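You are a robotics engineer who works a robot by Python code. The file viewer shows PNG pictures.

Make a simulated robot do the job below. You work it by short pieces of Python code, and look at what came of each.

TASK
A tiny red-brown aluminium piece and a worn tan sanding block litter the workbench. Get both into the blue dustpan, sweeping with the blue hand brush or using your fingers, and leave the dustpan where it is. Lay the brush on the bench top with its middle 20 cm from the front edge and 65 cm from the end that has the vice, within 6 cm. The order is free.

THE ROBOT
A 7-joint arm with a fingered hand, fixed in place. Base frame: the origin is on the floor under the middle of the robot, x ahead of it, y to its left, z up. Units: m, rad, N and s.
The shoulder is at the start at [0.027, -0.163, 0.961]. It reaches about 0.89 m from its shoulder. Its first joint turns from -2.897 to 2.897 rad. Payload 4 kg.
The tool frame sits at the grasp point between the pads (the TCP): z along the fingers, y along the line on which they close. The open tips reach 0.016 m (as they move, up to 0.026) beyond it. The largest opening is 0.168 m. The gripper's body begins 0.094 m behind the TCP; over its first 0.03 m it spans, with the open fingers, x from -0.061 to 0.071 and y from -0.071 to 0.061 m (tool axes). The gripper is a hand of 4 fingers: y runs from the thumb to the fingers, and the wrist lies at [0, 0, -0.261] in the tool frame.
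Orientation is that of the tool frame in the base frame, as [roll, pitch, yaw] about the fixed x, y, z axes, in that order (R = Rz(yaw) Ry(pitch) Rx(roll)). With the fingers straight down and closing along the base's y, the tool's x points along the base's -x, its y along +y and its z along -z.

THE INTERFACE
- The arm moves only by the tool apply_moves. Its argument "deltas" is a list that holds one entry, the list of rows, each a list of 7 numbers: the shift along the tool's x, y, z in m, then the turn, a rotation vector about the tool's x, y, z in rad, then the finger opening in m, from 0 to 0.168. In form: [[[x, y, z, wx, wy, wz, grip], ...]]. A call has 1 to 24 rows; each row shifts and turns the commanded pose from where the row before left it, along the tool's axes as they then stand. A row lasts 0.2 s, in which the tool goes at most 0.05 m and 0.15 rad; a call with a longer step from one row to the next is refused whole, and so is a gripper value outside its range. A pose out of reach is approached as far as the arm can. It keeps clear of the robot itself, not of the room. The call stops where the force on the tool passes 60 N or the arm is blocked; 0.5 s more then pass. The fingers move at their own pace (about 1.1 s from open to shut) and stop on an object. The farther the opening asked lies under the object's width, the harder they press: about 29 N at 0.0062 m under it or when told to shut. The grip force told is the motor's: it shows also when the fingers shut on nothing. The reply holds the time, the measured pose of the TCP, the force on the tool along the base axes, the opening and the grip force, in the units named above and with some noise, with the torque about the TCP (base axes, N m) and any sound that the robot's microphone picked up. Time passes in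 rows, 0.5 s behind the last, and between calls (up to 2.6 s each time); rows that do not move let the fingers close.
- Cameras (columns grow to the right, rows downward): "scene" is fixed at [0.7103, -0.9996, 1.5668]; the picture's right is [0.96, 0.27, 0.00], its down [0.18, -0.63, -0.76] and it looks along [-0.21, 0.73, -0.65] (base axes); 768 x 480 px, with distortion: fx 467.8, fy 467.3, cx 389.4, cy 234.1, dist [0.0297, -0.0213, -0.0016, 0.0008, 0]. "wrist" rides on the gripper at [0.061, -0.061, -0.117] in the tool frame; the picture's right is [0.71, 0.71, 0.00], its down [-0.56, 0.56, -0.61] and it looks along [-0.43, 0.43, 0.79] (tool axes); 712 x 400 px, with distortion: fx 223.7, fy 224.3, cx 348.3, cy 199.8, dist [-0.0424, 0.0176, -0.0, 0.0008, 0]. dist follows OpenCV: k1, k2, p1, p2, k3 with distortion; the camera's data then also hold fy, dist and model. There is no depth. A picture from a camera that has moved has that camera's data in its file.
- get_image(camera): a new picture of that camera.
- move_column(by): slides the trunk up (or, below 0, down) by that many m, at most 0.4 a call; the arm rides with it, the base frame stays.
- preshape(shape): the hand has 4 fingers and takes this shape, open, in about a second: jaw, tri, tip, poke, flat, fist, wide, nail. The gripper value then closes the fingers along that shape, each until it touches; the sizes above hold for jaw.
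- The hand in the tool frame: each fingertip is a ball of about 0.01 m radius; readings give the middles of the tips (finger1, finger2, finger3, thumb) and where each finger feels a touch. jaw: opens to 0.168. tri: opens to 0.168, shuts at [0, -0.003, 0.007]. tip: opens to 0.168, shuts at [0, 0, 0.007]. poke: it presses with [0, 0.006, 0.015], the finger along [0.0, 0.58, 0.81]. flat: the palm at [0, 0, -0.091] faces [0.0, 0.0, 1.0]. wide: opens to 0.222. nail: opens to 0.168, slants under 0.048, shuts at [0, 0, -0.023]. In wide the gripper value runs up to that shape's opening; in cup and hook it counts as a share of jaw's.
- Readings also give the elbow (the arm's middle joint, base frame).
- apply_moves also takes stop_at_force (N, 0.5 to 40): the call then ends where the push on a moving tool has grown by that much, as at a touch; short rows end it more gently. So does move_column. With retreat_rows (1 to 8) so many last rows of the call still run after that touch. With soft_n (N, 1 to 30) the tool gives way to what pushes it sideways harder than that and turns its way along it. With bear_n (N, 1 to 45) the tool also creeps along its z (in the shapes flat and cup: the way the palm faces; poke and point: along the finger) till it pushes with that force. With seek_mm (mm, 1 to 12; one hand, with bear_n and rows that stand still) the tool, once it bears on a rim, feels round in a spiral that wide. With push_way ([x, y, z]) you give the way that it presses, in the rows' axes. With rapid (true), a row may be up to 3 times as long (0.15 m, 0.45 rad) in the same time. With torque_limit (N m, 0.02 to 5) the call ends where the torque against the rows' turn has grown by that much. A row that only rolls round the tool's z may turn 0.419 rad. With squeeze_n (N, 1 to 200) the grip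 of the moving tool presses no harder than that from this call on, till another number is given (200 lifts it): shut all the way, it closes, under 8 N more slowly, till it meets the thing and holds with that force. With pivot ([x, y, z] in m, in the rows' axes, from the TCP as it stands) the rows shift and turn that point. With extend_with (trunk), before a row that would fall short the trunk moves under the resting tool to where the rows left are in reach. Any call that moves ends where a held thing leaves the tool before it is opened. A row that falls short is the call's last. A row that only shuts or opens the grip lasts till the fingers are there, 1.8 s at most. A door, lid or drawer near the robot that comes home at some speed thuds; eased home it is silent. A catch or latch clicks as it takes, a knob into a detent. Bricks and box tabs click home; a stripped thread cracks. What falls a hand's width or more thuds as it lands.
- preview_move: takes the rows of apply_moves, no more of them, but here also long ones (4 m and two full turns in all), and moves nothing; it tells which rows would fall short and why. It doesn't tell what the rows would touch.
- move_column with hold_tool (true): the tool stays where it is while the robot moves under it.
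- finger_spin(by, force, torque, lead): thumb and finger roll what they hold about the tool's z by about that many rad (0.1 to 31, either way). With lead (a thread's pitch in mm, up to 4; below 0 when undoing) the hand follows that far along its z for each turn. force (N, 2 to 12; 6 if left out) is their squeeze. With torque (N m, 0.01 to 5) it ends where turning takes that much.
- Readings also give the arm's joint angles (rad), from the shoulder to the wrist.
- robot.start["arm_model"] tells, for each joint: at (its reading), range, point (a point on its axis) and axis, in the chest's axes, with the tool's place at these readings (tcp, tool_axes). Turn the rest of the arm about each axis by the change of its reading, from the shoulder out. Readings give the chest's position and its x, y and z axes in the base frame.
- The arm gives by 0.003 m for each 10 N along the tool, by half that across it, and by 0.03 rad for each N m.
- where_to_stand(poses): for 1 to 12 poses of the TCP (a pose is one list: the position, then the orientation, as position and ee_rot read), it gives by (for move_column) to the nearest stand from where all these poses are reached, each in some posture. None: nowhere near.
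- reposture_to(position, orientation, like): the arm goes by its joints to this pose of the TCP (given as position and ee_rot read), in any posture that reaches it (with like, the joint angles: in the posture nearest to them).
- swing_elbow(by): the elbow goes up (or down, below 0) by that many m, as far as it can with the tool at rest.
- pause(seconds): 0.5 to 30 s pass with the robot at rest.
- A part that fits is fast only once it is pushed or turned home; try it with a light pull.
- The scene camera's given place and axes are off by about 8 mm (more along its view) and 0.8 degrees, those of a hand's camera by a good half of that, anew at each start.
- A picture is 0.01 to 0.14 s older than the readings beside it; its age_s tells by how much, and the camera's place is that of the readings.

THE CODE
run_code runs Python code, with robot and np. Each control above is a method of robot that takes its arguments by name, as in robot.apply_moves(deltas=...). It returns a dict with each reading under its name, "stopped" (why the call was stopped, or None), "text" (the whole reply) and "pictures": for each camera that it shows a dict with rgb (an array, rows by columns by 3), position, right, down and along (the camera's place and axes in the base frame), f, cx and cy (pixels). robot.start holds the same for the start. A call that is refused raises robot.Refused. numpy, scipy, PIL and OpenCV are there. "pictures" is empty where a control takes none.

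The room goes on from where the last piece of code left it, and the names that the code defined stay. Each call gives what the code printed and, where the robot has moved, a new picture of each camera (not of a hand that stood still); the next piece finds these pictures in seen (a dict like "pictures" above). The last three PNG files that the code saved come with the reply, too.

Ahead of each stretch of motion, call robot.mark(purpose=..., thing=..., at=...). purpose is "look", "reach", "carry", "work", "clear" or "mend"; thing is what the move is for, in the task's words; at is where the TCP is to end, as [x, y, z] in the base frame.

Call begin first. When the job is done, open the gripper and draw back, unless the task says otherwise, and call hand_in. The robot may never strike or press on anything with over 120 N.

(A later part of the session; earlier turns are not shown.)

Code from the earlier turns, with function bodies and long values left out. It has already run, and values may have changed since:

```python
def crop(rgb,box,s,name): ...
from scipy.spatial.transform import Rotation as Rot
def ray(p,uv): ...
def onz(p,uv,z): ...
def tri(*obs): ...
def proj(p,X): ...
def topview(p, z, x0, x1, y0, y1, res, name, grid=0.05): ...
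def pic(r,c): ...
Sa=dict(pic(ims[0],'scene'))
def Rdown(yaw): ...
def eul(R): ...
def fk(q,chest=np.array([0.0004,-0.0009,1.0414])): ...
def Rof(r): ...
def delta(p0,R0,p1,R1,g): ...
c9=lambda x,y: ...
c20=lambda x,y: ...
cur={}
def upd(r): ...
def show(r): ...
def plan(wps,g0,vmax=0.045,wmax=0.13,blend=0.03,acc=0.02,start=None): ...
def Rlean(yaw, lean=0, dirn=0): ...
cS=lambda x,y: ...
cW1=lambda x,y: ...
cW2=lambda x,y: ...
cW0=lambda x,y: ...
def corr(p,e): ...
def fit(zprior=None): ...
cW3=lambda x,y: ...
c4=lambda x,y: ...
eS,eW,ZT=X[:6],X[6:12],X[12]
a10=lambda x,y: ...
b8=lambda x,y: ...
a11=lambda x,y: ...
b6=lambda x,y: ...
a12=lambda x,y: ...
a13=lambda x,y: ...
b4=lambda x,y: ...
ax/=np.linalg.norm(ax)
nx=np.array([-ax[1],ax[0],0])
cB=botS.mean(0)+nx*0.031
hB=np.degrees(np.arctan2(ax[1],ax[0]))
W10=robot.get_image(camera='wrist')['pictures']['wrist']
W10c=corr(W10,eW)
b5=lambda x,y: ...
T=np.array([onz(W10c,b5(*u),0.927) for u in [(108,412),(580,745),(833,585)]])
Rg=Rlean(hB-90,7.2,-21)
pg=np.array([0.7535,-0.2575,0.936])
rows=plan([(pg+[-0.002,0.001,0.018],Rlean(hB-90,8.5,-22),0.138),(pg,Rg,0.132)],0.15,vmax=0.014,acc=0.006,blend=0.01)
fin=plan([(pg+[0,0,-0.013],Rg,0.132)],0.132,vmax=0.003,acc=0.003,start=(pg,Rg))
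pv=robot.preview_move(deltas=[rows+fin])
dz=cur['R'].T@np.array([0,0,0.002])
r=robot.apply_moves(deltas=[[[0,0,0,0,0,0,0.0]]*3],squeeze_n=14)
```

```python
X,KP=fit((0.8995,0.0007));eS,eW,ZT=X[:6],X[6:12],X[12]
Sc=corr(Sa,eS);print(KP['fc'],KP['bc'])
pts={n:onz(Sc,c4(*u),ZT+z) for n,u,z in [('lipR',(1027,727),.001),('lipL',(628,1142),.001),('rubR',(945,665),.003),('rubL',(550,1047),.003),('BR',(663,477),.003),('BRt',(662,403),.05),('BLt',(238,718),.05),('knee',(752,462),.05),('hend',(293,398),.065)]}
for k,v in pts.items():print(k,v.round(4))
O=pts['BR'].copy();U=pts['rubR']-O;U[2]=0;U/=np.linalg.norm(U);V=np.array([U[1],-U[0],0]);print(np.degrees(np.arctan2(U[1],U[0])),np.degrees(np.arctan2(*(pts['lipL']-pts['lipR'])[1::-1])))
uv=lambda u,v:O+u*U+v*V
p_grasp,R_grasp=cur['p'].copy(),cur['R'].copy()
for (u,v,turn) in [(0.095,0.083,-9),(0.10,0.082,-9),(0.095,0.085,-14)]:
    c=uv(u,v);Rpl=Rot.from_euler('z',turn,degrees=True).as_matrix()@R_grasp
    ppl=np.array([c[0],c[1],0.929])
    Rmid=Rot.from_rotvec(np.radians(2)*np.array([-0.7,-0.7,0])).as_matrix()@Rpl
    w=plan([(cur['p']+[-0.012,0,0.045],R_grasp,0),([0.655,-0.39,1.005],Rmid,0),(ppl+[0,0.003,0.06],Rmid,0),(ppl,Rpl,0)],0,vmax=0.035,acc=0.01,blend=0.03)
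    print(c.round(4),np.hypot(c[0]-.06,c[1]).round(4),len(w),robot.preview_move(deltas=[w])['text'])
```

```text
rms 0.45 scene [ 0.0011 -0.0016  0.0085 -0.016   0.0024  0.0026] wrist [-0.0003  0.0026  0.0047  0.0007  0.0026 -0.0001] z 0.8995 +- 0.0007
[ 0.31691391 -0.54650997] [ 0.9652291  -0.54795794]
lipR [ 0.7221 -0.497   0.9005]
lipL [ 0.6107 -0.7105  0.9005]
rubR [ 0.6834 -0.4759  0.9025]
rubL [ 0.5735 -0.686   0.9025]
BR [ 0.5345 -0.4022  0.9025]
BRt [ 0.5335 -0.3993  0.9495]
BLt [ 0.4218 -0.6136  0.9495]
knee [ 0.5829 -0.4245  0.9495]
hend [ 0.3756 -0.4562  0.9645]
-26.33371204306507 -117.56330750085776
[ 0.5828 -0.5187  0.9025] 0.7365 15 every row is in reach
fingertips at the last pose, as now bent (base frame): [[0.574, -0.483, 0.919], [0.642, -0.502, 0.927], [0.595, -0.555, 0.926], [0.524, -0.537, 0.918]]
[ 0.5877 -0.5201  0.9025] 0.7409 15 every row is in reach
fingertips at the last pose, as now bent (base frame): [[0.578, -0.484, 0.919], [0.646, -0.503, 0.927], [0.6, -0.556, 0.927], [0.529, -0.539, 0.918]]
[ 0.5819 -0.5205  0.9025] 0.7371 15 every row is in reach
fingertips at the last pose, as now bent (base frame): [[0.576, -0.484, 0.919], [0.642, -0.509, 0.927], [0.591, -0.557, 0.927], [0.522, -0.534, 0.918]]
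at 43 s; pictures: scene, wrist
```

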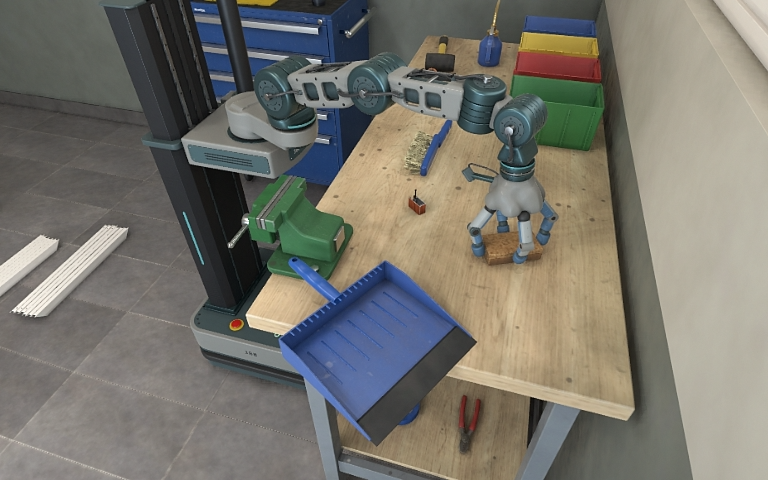

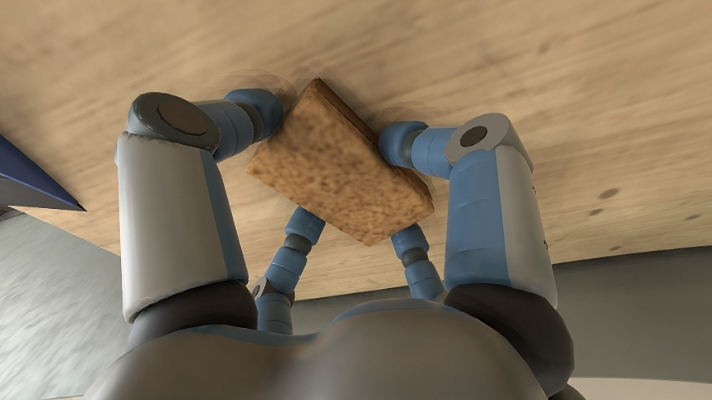

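```python
c=uv(0.096,0.087);Rpl=Rot.from_euler('z',-8,degrees=True).as_matrix()@R_grasp
ppl=np.array([c[0]+0.0005,c[1]+0.0005,0.929]);print(ppl)
Rmid=Rot.from_rotvec(np.radians(2.5)*np.array([-0.7,-0.7,0])).as_matrix()@Rpl
hv=ppl+[0,0.002,0.045]
rows=plan([(cur['p']+[-0.012,0,0.05],R_grasp,0),([0.66,-0.385,1.01],Rmid,0),(ppl+[0.006,0.016,0.07],Rmid,0),(hv,Rmid,0)],0,vmax=0.036,acc=0.009,blend=0.03)
dn=plan([(ppl+[0,0,-0.003],Rpl,0)],0,vmax=0.012,acc=0.006,start=(hv,Rmid))
pv=robot.preview_move(deltas=[rows+dn]);print(len(rows),pv['text'])
if 'every row is in reach' in pv['text']:
    robot.mark(purpose='carry',thing='tan sanding block',at=ppl.round(3).tolist())
    r=robot.apply_moves(deltas=[rows]);upd(r);show(r)
    S11=robot.get_image(camera='scene')['pictures']['scene'];W11=robot.get_image(camera='wrist')['pictures']['wrist']
    crop(S11['rgb'],(260,170,500,460),4,'a.png');crop(W11['rgb'],(0,0,712,400),2,'b.png')
```

```text
[ 0.58243195 -0.52225868  0.929     ]
14 every row is in reach
fingertips at the last pose, as now bent (base frame): [[0.573, -0.487, 0.916], [0.641, -0.504, 0.924], [0.595, -0.558, 0.924], [0.524, -0.542, 0.915]]
stopped: None
time_s: 46.0
position: [0.5836, -0.5205, 0.9728]
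ee_rot: [3.035, 0.127, 1.869]
contact_force: [-0.6, -0.2, -0.3]
ft_torque: [-0.02, 0.05, -0.01]
width: 0.0893
finger_force: 14.2
shape: jaw
fingertips: [[0.0377, 0.0002, 0.0073], [0.0004, 0.0604, 0.0069], [-0.0367, -0.0003, 0.0059], [-0.0007, -0.0633, 0.0068]]
touch: [[0.0318, -0.0005, 0.0072], [0.0001, 0.0545, 0.0064], [-0.0307, -0.0001, 0.007], [0.0002, -0.0566, 0.0066]]
joint angles: [0.812, 0.003, 1.038, 0.581, -0.187, 1.358, -0.935]
elbow: [0.343, -0.2961, 1.2075]
joints allow a turn about the tool's z of: [3.84, -2.269]
trunk travel left (down, up): [-0.59, 0.0]
chest position: [0.0008, -0.0009, 1.1061]
chest axes: [[1.0, 0.0, -0.0001], [0.0, 1.0, 0.0001], [0.0001, -0.0001, 1.0]]
at 46 s; pictures: scene, wrist, a.png, b.png
```

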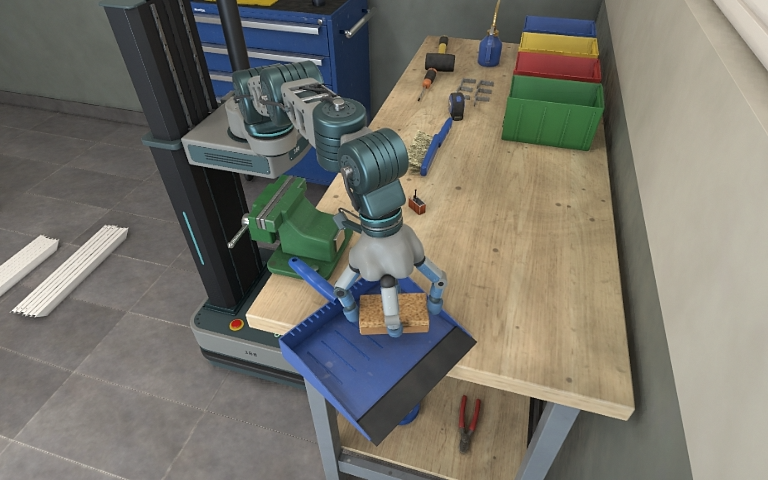

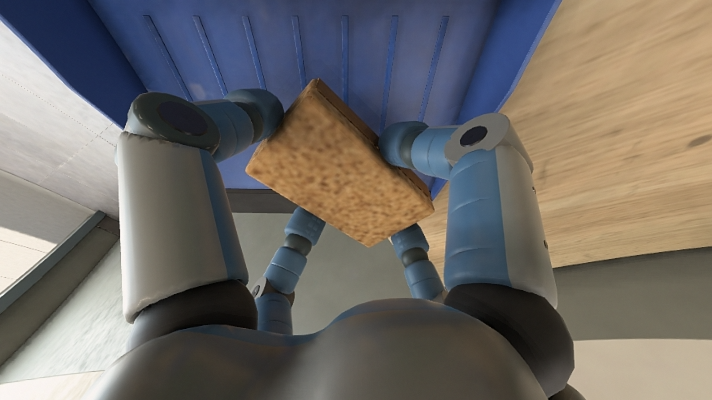

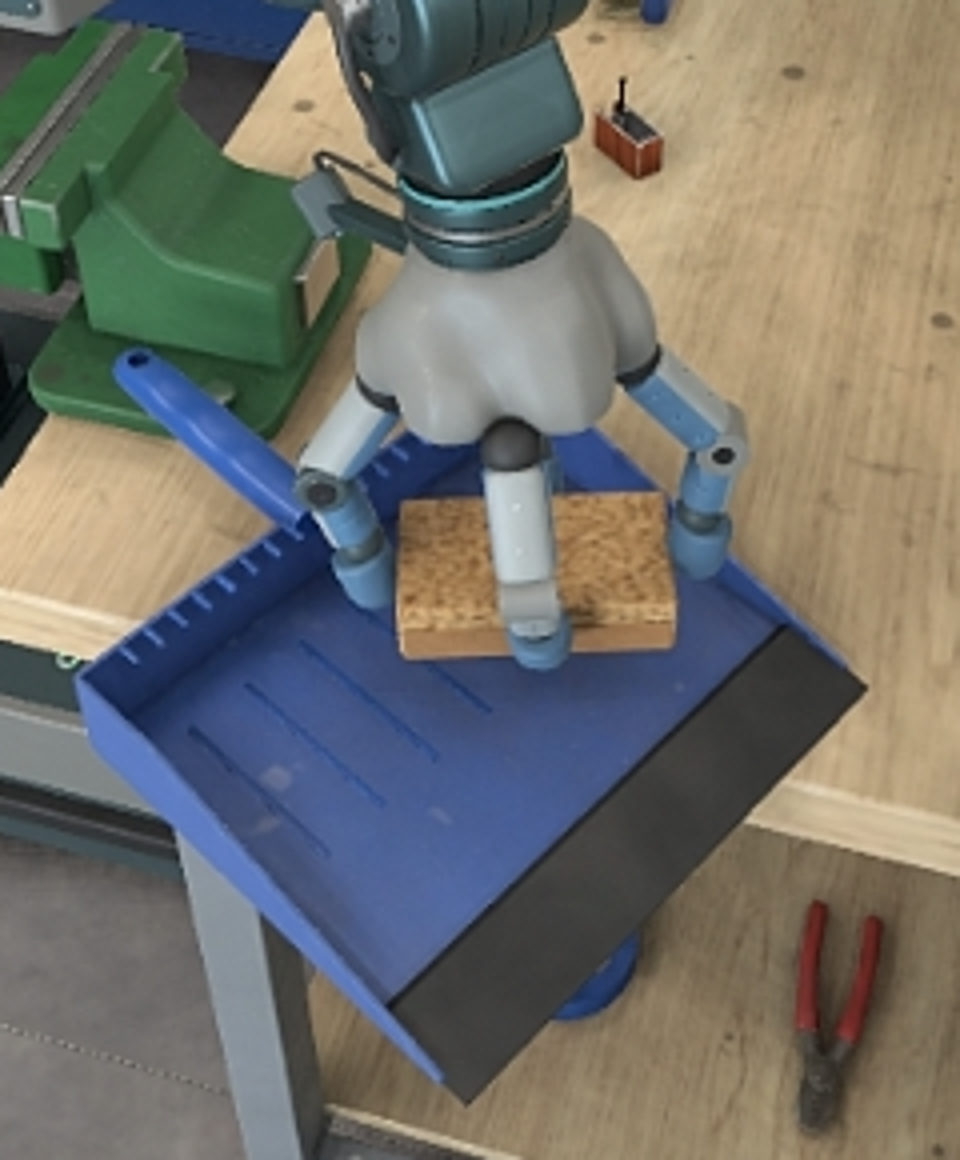

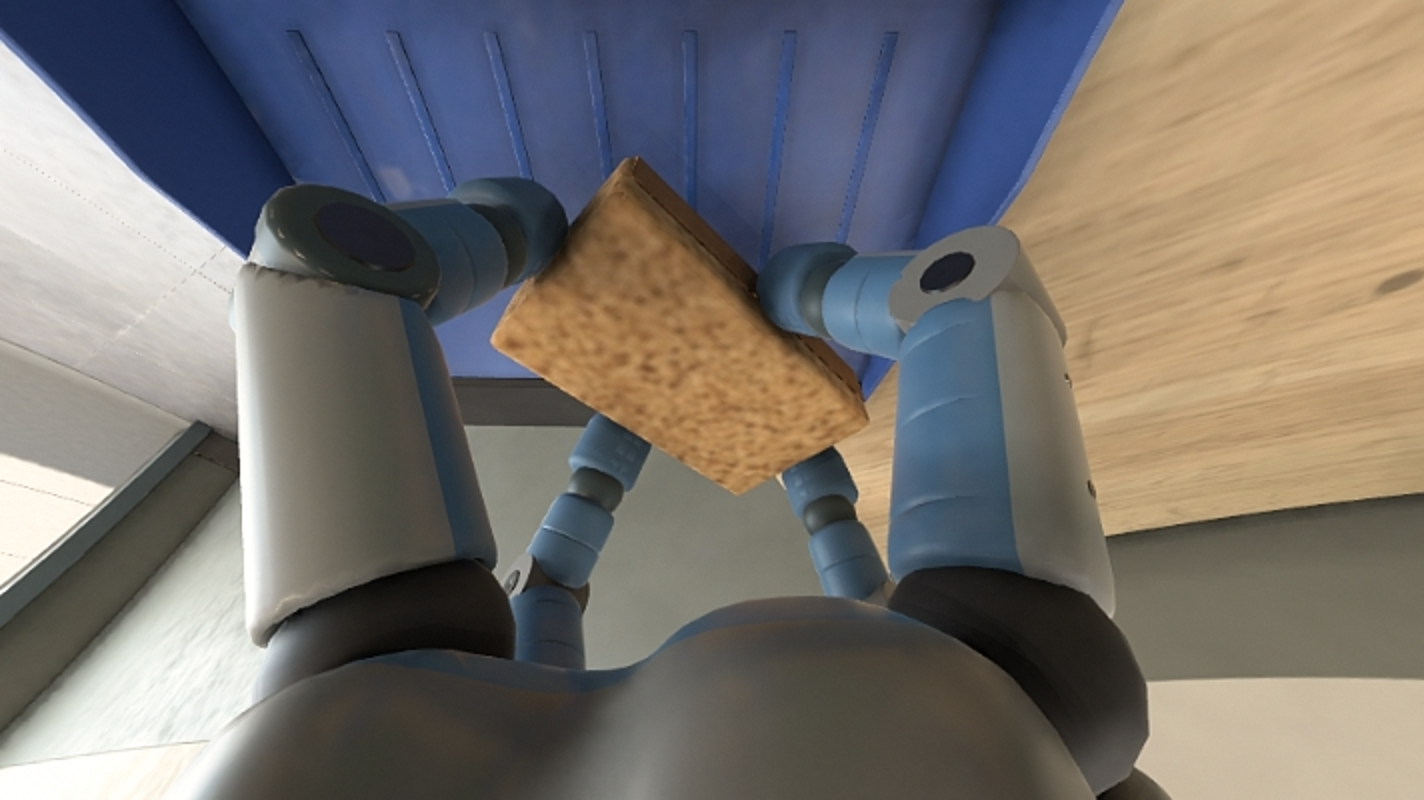

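```python
W11c=corr(W11,eW);S11c=corr(S11,eS)
for s,w in zip([(655,530),(608,565),(560,603),(512,641),(462,682),(407,725),(351,768)],[891,790,690,590,491,391,292]):
    x,e=tri((Sc,c4(*s)),(W11c,cW2(w,32)));print(x,e,((x-O)@U).round(4),((x-O)@V).round(4))
d4=lambda x,y:(260+x/4-.5,170+y/4-.5)
k,e=tri((S11c,d4(320,494)),(W11c,cW2(365,238)));print('knuckle',k,e,cur['R'].T@(k-cur['p']))
for w in [(915,245),(960,100)]:
    x=onz(W11c,cW2(*w),0.902);print('side wall foot v',((x-O)@U).round(4),((x-O)@V).round(4))
kt=np.array([0,-0.090,-0.042]);x=ppl+Rpl@kt;print('thumb knuckle at release',((x-O)@U).round(4),x[2])
```

```text
[ 0.5408 -0.4359  0.9034] [0.0005, 0.0005] 0.0206 0.0274
[ 0.5267 -0.4628  0.9044] [0.0008, 0.0008] 0.0199 0.0578
[ 0.5128 -0.4892  0.9038] [0.0011, 0.0011] 0.0192 0.0876
[ 0.4991 -0.5156  0.904 ] [0.0009, 0.0009] 0.0186 0.1173
[ 0.4854 -0.5421  0.9035] [0.0006, 0.0006] 0.0181 0.1472
[ 0.471  -0.5692  0.9033] [0.0007, 0.0007] 0.0172 0.1778
[ 0.4572 -0.5957  0.9039] [0.0009, 0.0009] 0.0166 0.2077
knuckle [ 0.5013 -0.5418  1.004 ] [0.0008, 0.0008] [-0.00016243 -0.08109963 -0.04028951]
side wall foot v 0.0901 -0.0033
side wall foot v 0.0388 -0.0013
thumb knuckle at release 0.0268 0.9631038574410019
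at 46 s; pictures: none, as the robot has not moved
```

```python
p1=ppl.copy();p1[2]=0.938
rows=plan([(p1,Rpl,0)],0,vmax=0.012,acc=0.005)
r=robot.apply_moves(deltas=[rows]);upd(r);show(r)
if r['stopped'] is None and abs(r['contact_force'][2])<2.5:
    p2=cur['p'].copy();p2[2]=0.9265
    fin=plan([(p2,cur['R'],0)],0,vmax=0.002,acc=0.002)
    r=robot.apply_moves(deltas=[fin],stop_at_force=2.0);upd(r);show(r)
S12=robot.get_image(camera='scene')['pictures']['scene']
crop(S12['rgb'],(260,170,500,460),4,'a.png')
```

```text
stopped: None
time_s: 47.5
position: [0.5827, -0.5229, 0.939]
ee_rot: [3.056, 0.096, 1.881]
contact_force: [0.0, -0.7, 0.3]
ft_torque: [0.02, 0.0, 0.02]
width: 0.0893
finger_force: 14.0
shape: jaw
fingertips: [[0.0378, 0.0003, 0.0061], [0.0004, 0.0604, 0.0069], [-0.0367, -0.0003, 0.0059], [-0.0007, -0.0633, 0.0068]]
touch: [[0.0316, -0.0001, 0.0067], [-0.0002, 0.0541, 0.0054], [-0.0315, 0.0005, 0.0062], [0.0001, -0.0576, 0.0072]]
joint angles: [0.81, 0.009, 1.133, 0.517, -0.183, 1.367, -0.953]
elbow: [0.3475, -0.3069, 1.1865]
joints allow a turn about the tool's z of: [3.84, -2.269]
trunk travel left (down, up): [-0.59, 0.0]
chest position: [0.0007, -0.0007, 1.1061]
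chest axes: [[1.0, 0.0, 0.0], [0.0, 1.0, -0.0001], [0.0, 0.0001, 1.0]]
stopped: stopped in row 7: the force on the tool changed by as much as was asked; the commanded pose now lies on the row's line, as far along as the tool got
time_s: 49.5
position: [0.582, -0.5228, 0.9304]
ee_rot: [3.054, 0.096, 1.881]
contact_force: [-0.2, 0.4, 1.3]
ft_torque: [0.05, -0.05, 0.0]
width: 0.0892
finger_force: 14.3
shape: jaw
fingertips: [[0.0378, 0.0003, 0.0061], [0.0004, 0.0604, 0.0069], [-0.0367, -0.0003, 0.0059], [-0.0007, -0.0633, 0.0068]]
touch: [[0.0328, -0.0002, 0.0066], [0.0004, 0.054, 0.0058], [-0.0309, -0.0008, 0.0063], [0.0005, -0.0578, 0.0071]]
joint angles: [0.806, 0.01, 1.119, 0.579, -0.155, 1.318, -0.979]
elbow: [0.3446, -0.3054, 1.1887]
joints allow a turn about the tool's z of: [4.014, -2.269]
trunk travel left (down, up): [-0.59, 0.0]
chest position: [0.0007, -0.0008, 1.106]
chest axes: [[1.0, 0.0, 0.0], [0.0, 1.0, 0.0001], [0.0, -0.0001, 1.0]]
stopped in row 7: the force on the tool changed by as much as was asked; the commanded pose now lies on the row's line, as far along as the tool got
at 49 s; pictures: scene, wrist, a.png
```

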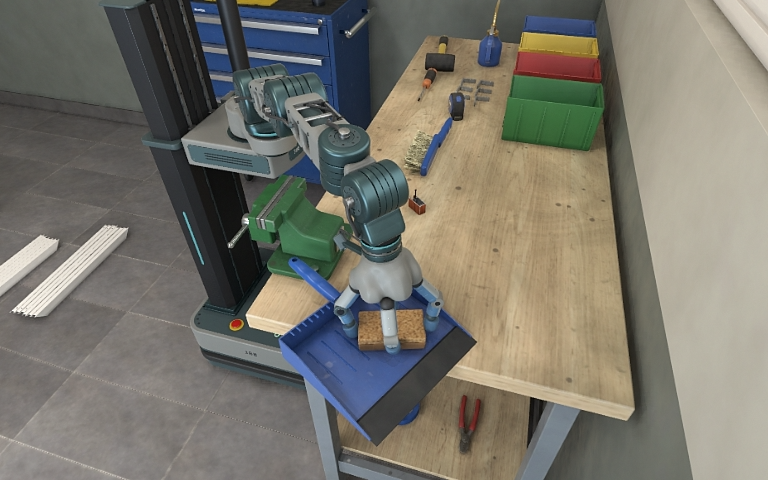

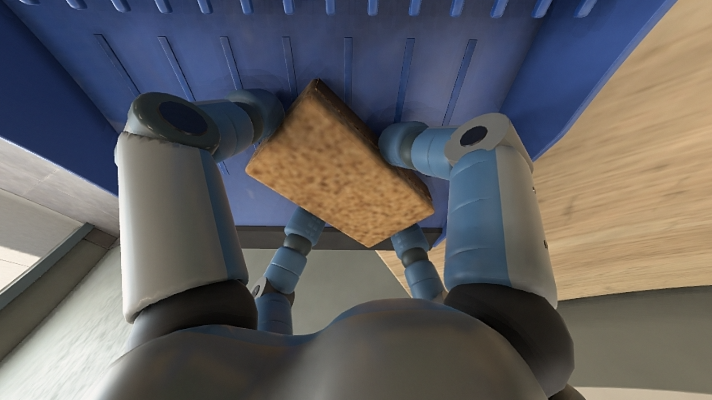

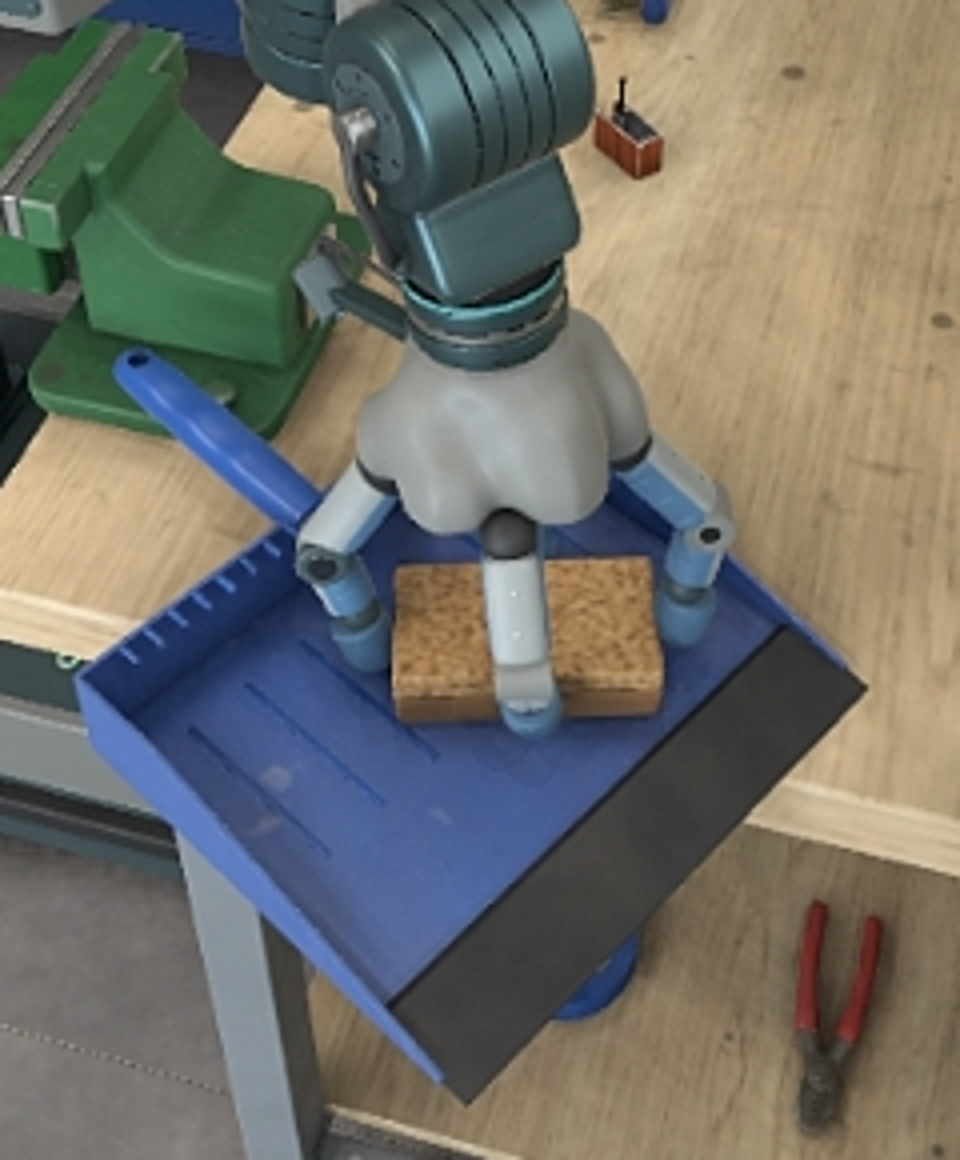

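```python
robot.mark(purpose='clear',thing='tan sanding block',at=[0.578,-0.515,1.0])
r=robot.apply_moves(deltas=[[[0,0,0,0,0,0,0.124]]*2]);upd(r);show(r)
print((cur['p']+np.array(r['fingertips'])@cur['R'].T).round(4))
```

```text
stopped: None
time_s: 51.0
position: [0.5821, -0.5228, 0.9303]
ee_rot: [3.056, 0.096, 1.881]
contact_force: [-0.8, -0.2, -0.3]
mean force: [0.17, 0.12, 0.28]
ft_torque: [-0.01, 0.0, 0.04]
width: 0.1244
finger_force: 0.0
shape: jaw
fingertips: [[0.0719, -0.0005, 0.0071], [-0.0006, 0.072, 0.007], [-0.0706, 0.0, 0.0074], [-0.0002, -0.0721, 0.0061]]
joint angles: [0.806, 0.01, 1.119, 0.578, -0.148, 1.318, -0.986]
elbow: [0.3439, -0.3032, 1.1856]
joints allow a turn about the tool's z of: [4.014, -2.269]
trunk travel left (down, up): [-0.59, 0.0]
chest position: [0.0007, -0.0008, 1.1061]
chest axes: [[1.0, 0.0, 0.0], [0.0, 1.0, 0.0001], [0.0, -0.0001, 1.0]]
[[ 0.5606 -0.4553  0.9163]
 [ 0.6512 -0.5014  0.9295]
 [ 0.6044 -0.5902  0.9297]
 [ 0.5146 -0.5459  0.9181]]
at 51 s; pictures: scene, wrist
```

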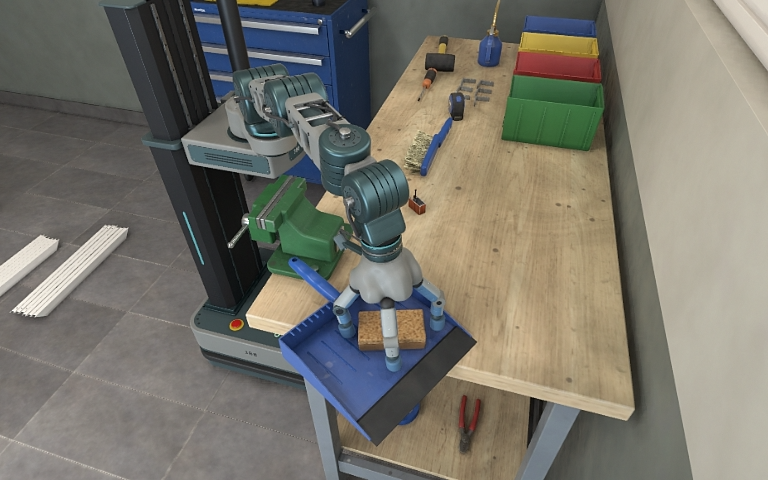

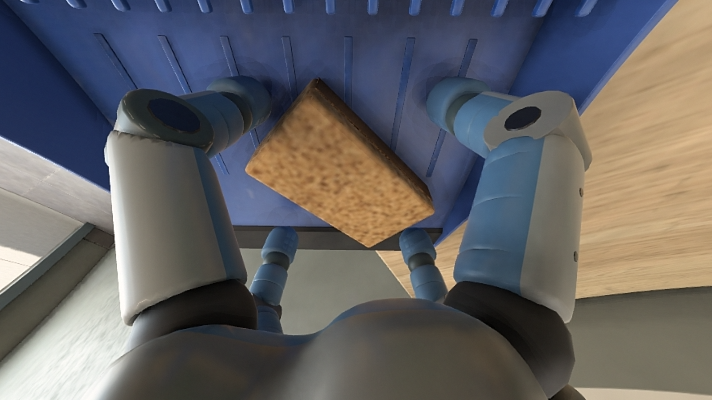

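```python
Sc=corr(Sa,eS)
B=np.array([onz(Sc,c20(*u),ZT) for u in [(252,572),(465,745),(588,695)]]);cP=(B[0]+B[2])/2;hP=np.degrees(np.arctan2(*(B[1]-B[0])[1::-1]));print(cP,hP)
Rup=Rot.from_rotvec(np.radians(3.5)*np.array([-0.7,-0.7,0])).as_matrix()@cur['R']
Rq=Rlean(hP)
rows=plan([(cur['p']+[0,0.001,0.075],Rup,0.124),([0.568,-0.41,1.025],Rlean(-62,6,-35),0.124),([cP[0]+0.002,cP[1]-0.002,0.995],Rq,0.124)],0.124,vmax=0.042,acc=0.011,blend=0.025)
pv=robot.preview_move(deltas=[rows]);print(len(rows),pv['text'])
pp,RR=cur['p'].copy(),cur['R'].copy()
for w in rows[:6]:
    pp=pp+RR@np.array(w[:3]);RR=RR@Rot.from_rotvec(w[3:6]).as_matrix();print(pp.round(4))
if 'every row is in reach' in pv['text']:
    r=robot.apply_moves(deltas=[rows[:]]) if False else None
```

```text
[ 0.54204081 -0.17326075  0.89949549] -38.107177997564996
14 every row is in reach
fingertips at the last pose, as now bent (base frame): [[0.488, -0.131, 0.989], [0.588, -0.118, 0.988], [0.6, -0.219, 0.988], [0.5, -0.231, 0.989]]
[ 0.5821 -0.5227  0.9403]
[ 0.5821 -0.5224  0.9604]
[ 0.582  -0.5213  0.9899]
[ 0.5792 -0.4986  1.0092]
[ 0.5745 -0.4613  1.016 ]
[ 0.5698 -0.4238  1.0223]
at 51 s; pictures: scene, wrist
```

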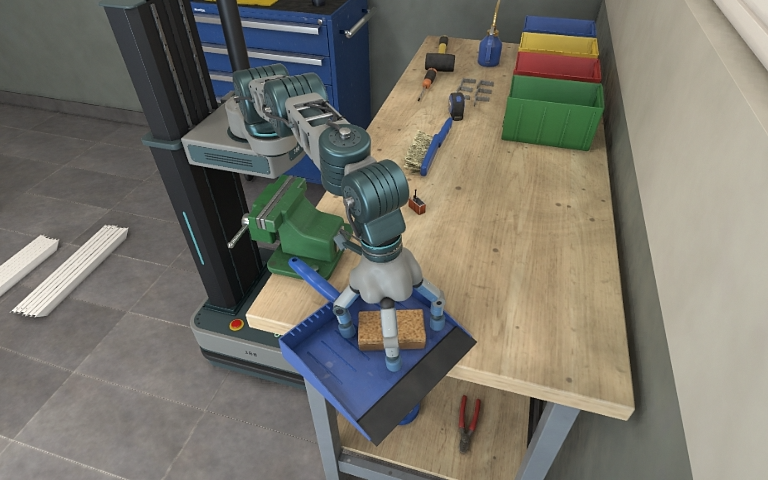

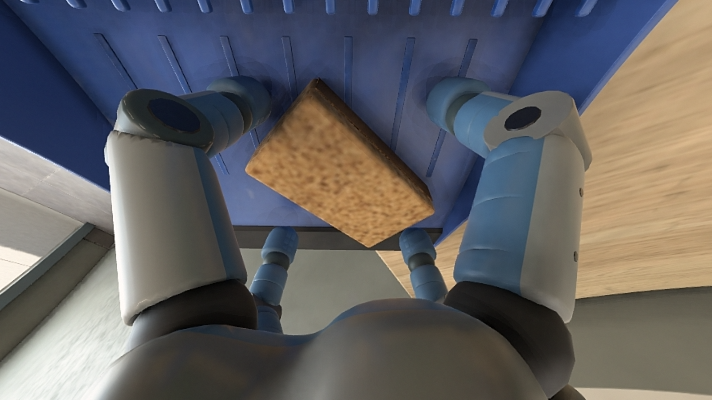

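```python
robot.mark(purpose='reach',thing='red-brown aluminium piece',at=[0.545,-0.176,0.922])
r=robot.apply_moves(deltas=[rows]);upd(r);show(r)
if r['stopped'] is None:
    r=robot.preshape(shape='tip');upd(r);show(r)
S13=robot.get_image(camera='scene')['pictures']['scene'];W13=robot.get_image(camera='wrist')['pictures']['wrist']
crop(S13['rgb'],(260,60,520,460),3,'a.png');crop(W13['rgb'],(290,50,410,170),8,'b.png')
```

```text
stopped: None
time_s: 54.3
position: [0.544, -0.1751, 0.9961]
ee_rot: [3.141, -0.004, 2.472]
contact_force: [-0.1, -0.4, 0.2]
ft_torque: [0.04, -0.02, 0.02]
width: 0.1244
finger_force: 0.0
shape: jaw
fingertips: [[0.0719, -0.0005, 0.0071], [-0.0006, 0.072, 0.007], [-0.0706, 0.0, 0.0074], [-0.0002, -0.0721, 0.0061]]
joint angles: [0.532, -0.272, 0.183, 1.871, -0.007, 1.091, -1.157]
elbow: [0.2812, -0.1055, 1.3587]
joints allow a turn about the tool's z of: [4.363, -1.92]
trunk travel left (down, up): [-0.59, 0.0]
chest position: [0.0008, -0.001, 1.1058]
chest axes: [[1.0, 0.0, -0.0001], [0.0, 1.0, 0.0003], [0.0001, -0.0003, 1.0]]
stopped: None
time_s: 55.2
position: [0.544, -0.1753, 0.9964]
ee_rot: [3.141, -0.004, 2.472]
contact_force: [1.4, -1.0, -1.0]
ft_torque: [-0.05, -0.02, -0.02]
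width: 0.1667
finger_force: 0.2
shape: tip
fingertips: [[0.1188, -0.0003, -0.0098], [-0.0007, 0.0935, 0.0068], [-0.1207, -0.0005, -0.0107], [0.0001, -0.0926, 0.0076]]
joint angles: [0.532, -0.271, 0.185, 1.869, -0.009, 1.093, -1.157]
elbow: [0.2868, -0.1057, 1.3544]
trunk travel left (down, up): [-0.59, 0.0]
chest position: [0.0007, -0.0007, 1.1058]
chest axes: [[1.0, 0.0, 0.0], [0.0, 1.0, 0.0], [0.0, 0.0, 1.0]]
at 55 s; pictures: scene, wrist, a.png, b.png
```

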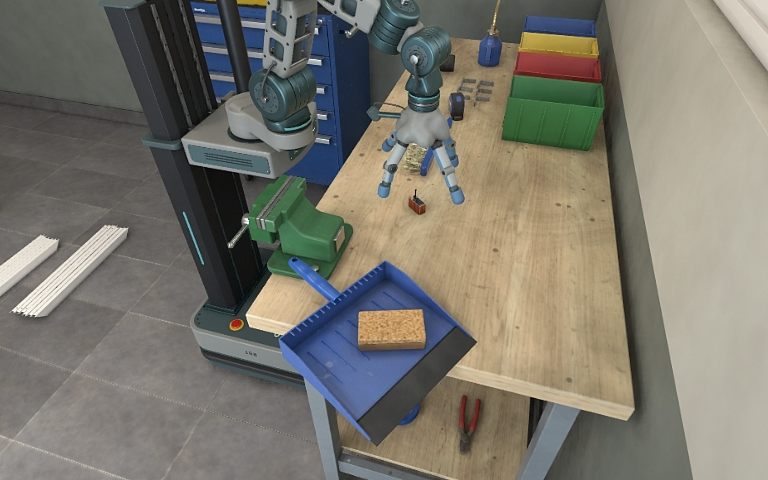

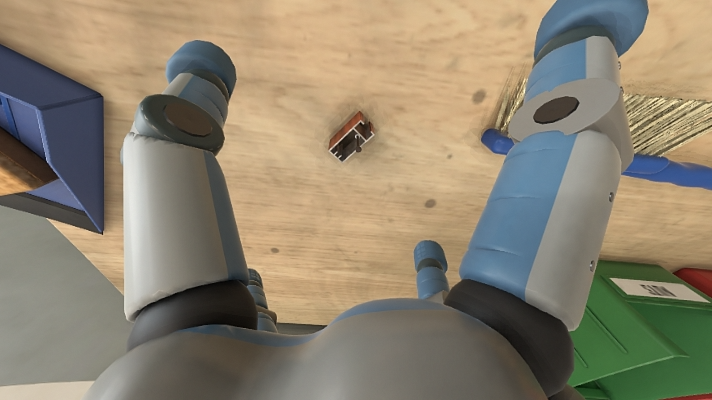

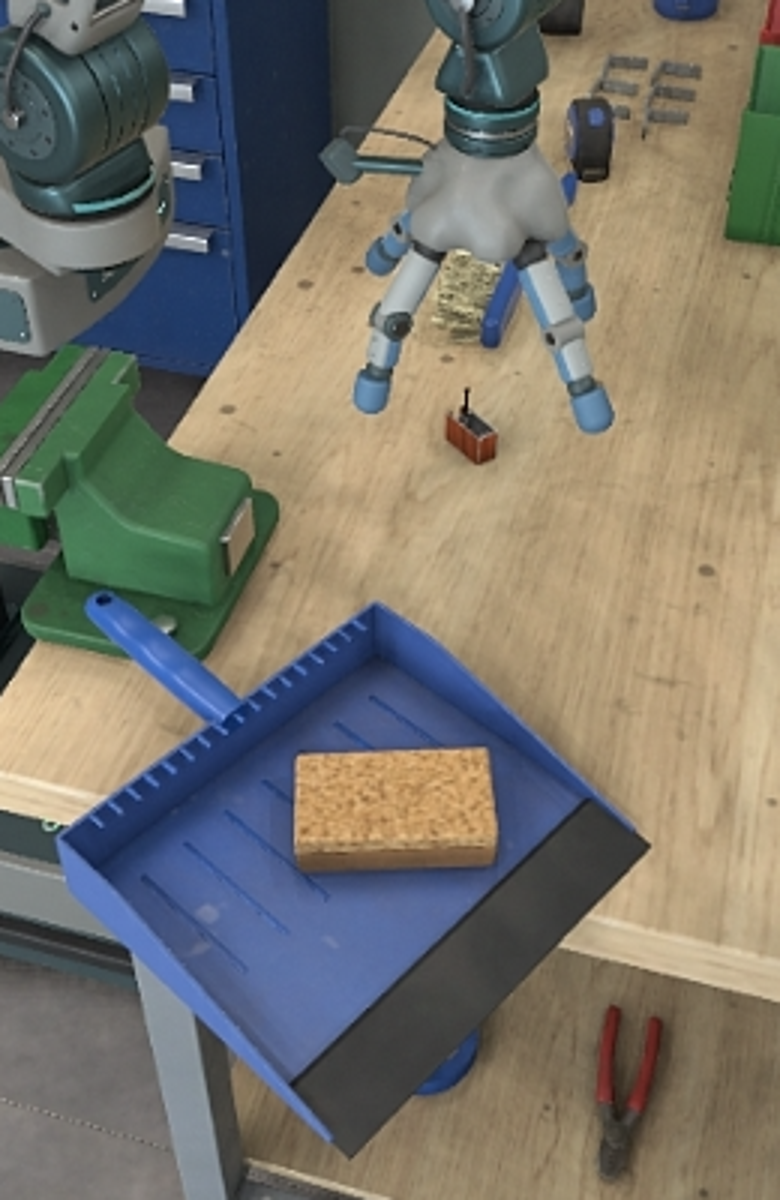

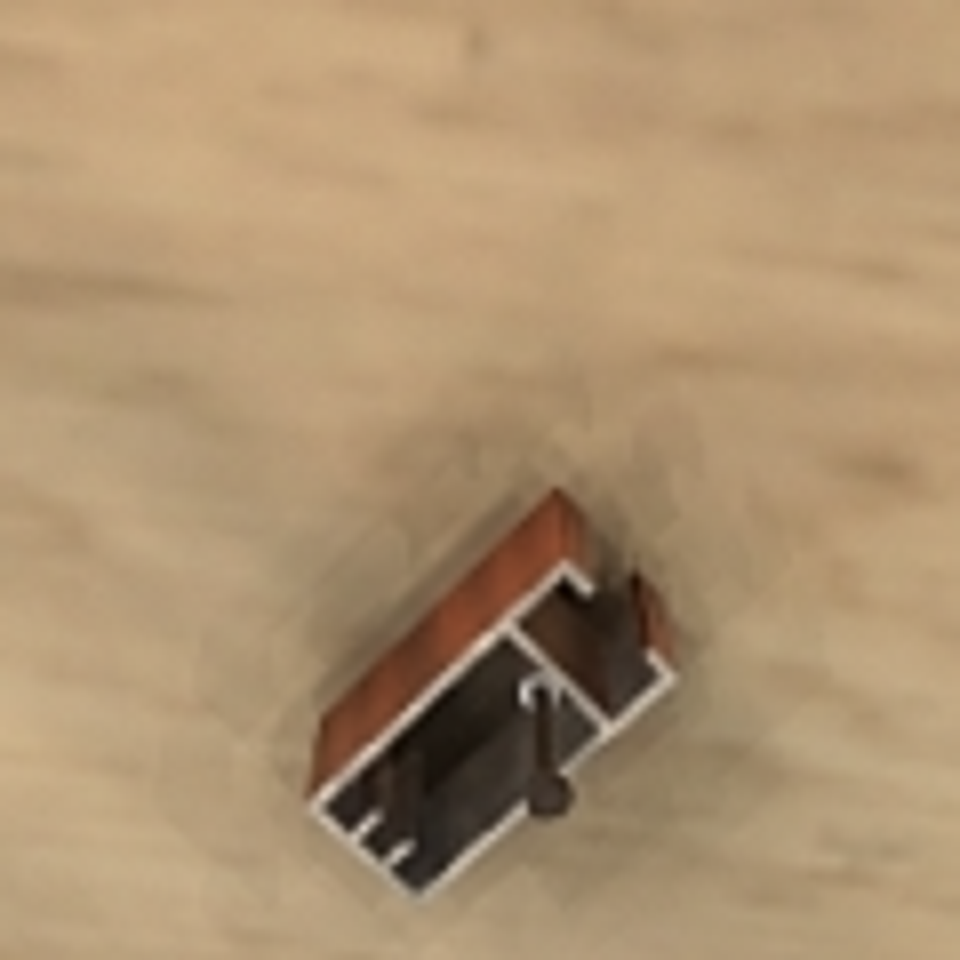

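```python
W13c=corr(W13,eW);e8=lambda x,y:(290+x/8-.5,50+y/8-.5)
print(tri((Sc,c20(478,572)),(W13c,e8(308,803))),tri((Sc,c20(595,520)),(W13c,e8(418,905))),tri((Sc,c20(393,228)),(W13c,e8(549,797))))
for h in (0.924,0.926):
    T=np.array([onz(W13c,e8(*u),h) for u in [(308,803),(567,557),(678,680),(418,905)]]);print(T.round(4),T.mean(0).round(4),np.linalg.norm(T[0]-T[1]),np.linalg.norm(T[1]-T[2]),np.degrees(np.arctan2(*(T[0]+T[3]-T[1]-T[2])[1::-1])))
print([onz(W13c,e8(*u),ZT).round(4) for u in [(320,720),(557,485),(638,570)]])
print('brush end',onz(W13c,(482,138),0.915).round(3),onz(W13c,(497,118),0.915).round(3),onz(W13c,(515,68),0.915).round(3))
f3=lambda x,y:(260+x/3-.5,60+y/3-.5);S13c=corr(S13,eS)
Tb=np.array([onz(S13c,f3(*u),0.933) for u in [(297,755),(489,747),(497,843),(294,850)]]);print('block',Tb.round(4),Tb.mean(0).round(4),[(((t-O)@U).round(3),((t-O)@V).round(3)) for t in Tb])
```

```text
(array([ 0.5521, -0.1914,  0.9241]), [0.0, 0.0]) (array([ 0.5629, -0.1781,  0.9241]), [0.0006, 0.0006]) (array([ 0.5358, -0.1674,  0.9509]), [0.0001, 0.0001])
[[ 0.5521 -0.1914  0.924 ]
 [ 0.5214 -0.1665  0.924 ]
 [ 0.5331 -0.1525  0.924 ]
 [ 0.5635 -0.1777  0.924 ]] [ 0.5425 -0.172   0.924 ] 0.039540926286847196 0.018194728767853437 -39.329879120939474
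[[ 0.5512 -0.1913  0.926 ]
 [ 0.5208 -0.1667  0.926 ]
 [ 0.5323 -0.1529  0.926 ]
 [ 0.5625 -0.1778  0.926 ]] [ 0.5417 -0.1722  0.926 ] 0.03911850904848178 0.018000353779691367 -39.329879120939445
[array([ 0.5525, -0.1915,  0.8995]), array([ 0.5211, -0.1665,  0.8995]), array([ 0.5296, -0.1555,  0.8995])]
brush end [ 0.527 -0.051  0.915] [ 0.508 -0.046  0.915] [ 0.47  -0.052  0.915]
block [[ 0.5195 -0.5144  0.933 ]
 [ 0.6235 -0.479   0.933 ]
 [ 0.6422 -0.5423  0.933 ]
 [ 0.5386 -0.5762  0.933 ]] [ 0.5809 -0.528   0.933 ] [(np.float64(0.036), np.float64(0.107)), (np.float64(0.114), np.float64(0.029)), (np.float64(0.159), np.float64(0.078)), (np.float64(0.081), np.float64(0.154))]
at 55 s; pictures: none, as the robot has not moved
```

```python
Rq=Rlean(-39.3);pq=np.array([0.5446,-0.1740,0.9225])
rows=plan([(pq+[0,0,0.03],Rq,0.045),(pq,Rq,0.042)],0.05,vmax=0.017,acc=0.006,blend=0.01)
print(len(rows))
r=robot.apply_moves(deltas=[rows]);upd(r);show(r)
W14=robot.get_image(camera='wrist')['pictures']['wrist'];S14=robot.get_image(camera='scene')['pictures']['scene']
crop(W14['rgb'],(230,90,470,290),5,'b.png');crop(S14['rgb'],(360,120,480,240),8,'a.png')
```

```text
7
stopped: None
time_s: 57.1
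position: [0.5445, -0.1745, 0.9217]
ee_rot: [-3.138, 0.002, 2.465]
contact_force: [-0.7, 0.8, -0.3]
ft_torque: [0.02, 0.01, 0.0]
width: 0.0479
finger_force: 5.9
shape: tip
fingertips: [[0.1237, -0.0006, -0.0124], [0.0007, 0.0356, 0.0072], [-0.1235, -0.0004, -0.0121], [-0.0002, -0.0323, 0.0069]]
joint angles: [0.531, -0.278, 0.312, 1.977, 0.005, 0.852, -1.15]
elbow: [0.3126, -0.114, 1.3446]
joints allow a turn about the tool's z of: [4.363, -1.92]
trunk travel left (down, up): [-0.59, 0.0]
chest position: [0.0007, -0.0007, 1.1058]
chest axes: [[1.0, 0.0, 0.0], [0.0, 1.0, 0.0], [0.0, 0.0, 1.0]]
at 57 s; pictures: scene, wrist, b.png, a.png
```

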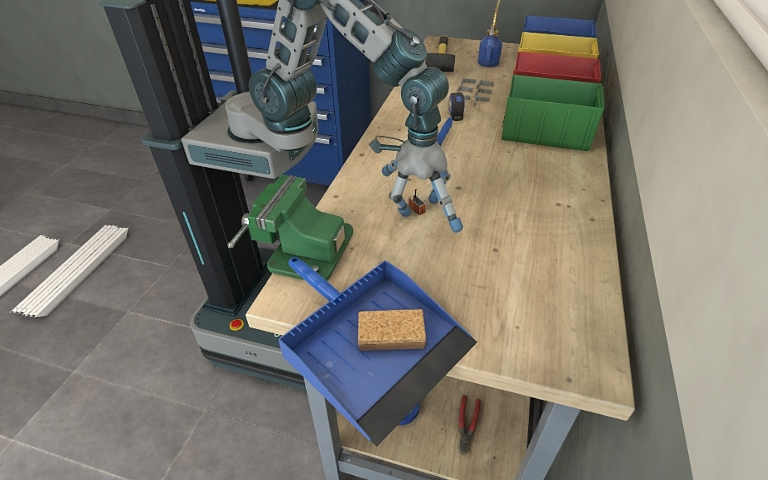

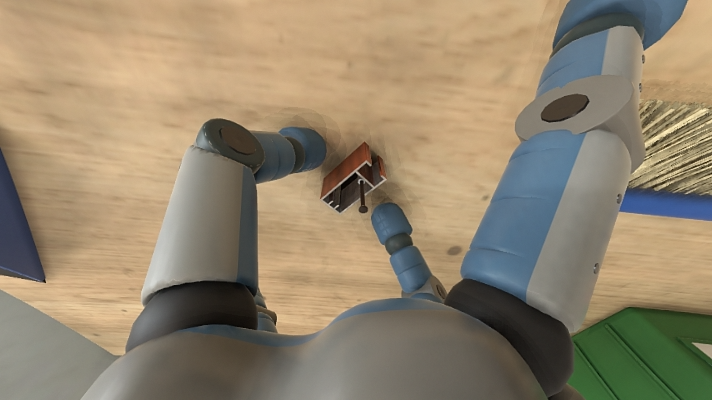

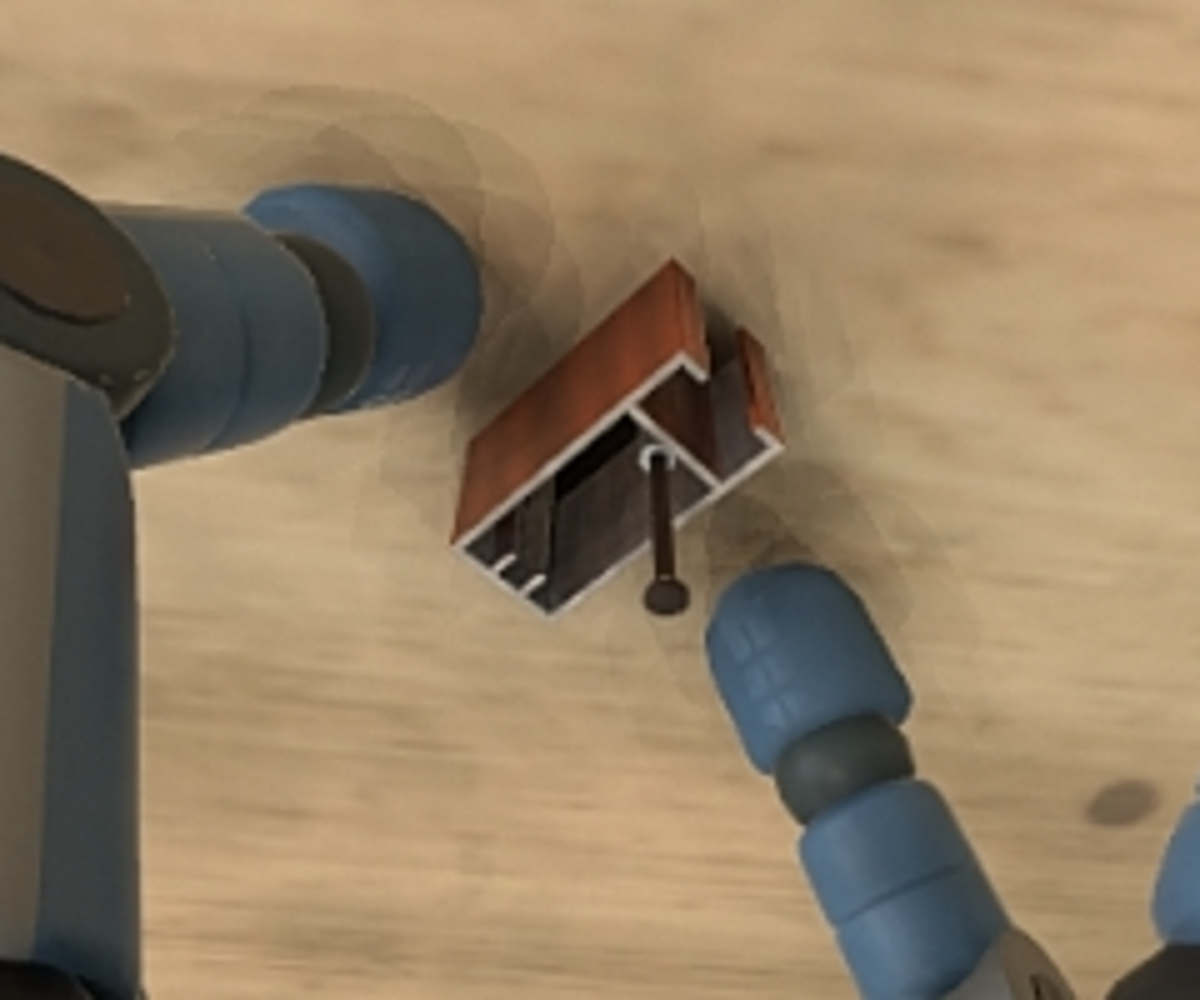

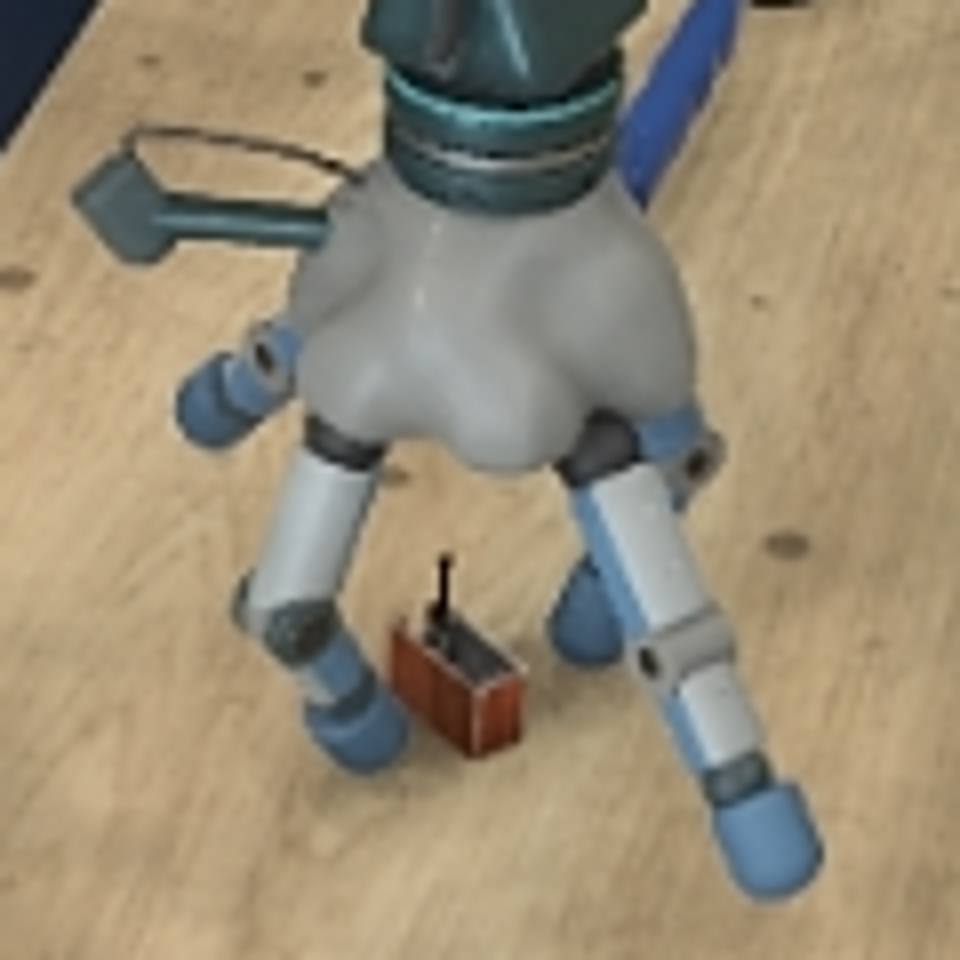

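```python
r=robot.apply_moves(deltas=[[[0,0,0,0,0,0,0.0]]*3],squeeze_n=10);upd(r);show(r)
W15=robot.get_image(camera='wrist')['pictures']['wrist'];S15=robot.get_image(camera='scene')['pictures']['scene']
crop(W15['rgb'],(200,90,470,290),5,'b.png');crop(S15['rgb'],(360,120,480,240),8,'a.png')
```

```text
stopped: None
time_s: 59.4
position: [0.5445, -0.1745, 0.9217]
ee_rot: [-3.138, 0.002, 2.465]
contact_force: [-0.3, 1.1, 0.2]
mean force: [0.07, -0.17, 0.08]
ft_torque: [-0.01, -0.02, 0.0]
width: 0.0141
finger_force: 10.2
shape: tip
fingertips: [[0.1069, 0.0, 0.0003], [0.0001, 0.016, 0.0062], [-0.1064, -0.0003, 0.0005], [0.0, -0.0154, 0.0055]]
touch: [-, [-0.0005, 0.009, 0.0061], -, [0.0004, -0.0095, 0.0055]]
joint angles: [0.531, -0.278, 0.312, 1.977, 0.005, 0.852, -1.15]
elbow: [0.3126, -0.114, 1.3446]
joints allow a turn about the tool's z of: [4.363, -1.92]
trunk travel left (down, up): [-0.59, 0.0]
chest position: [0.0008, -0.0007, 1.1058]
chest axes: [[1.0, 0.0, -0.0001], [0.0, 1.0, 0.0], [0.0001, 0.0, 1.0]]
at 59 s; pictures: scene, wrist, b.png, a.png
```

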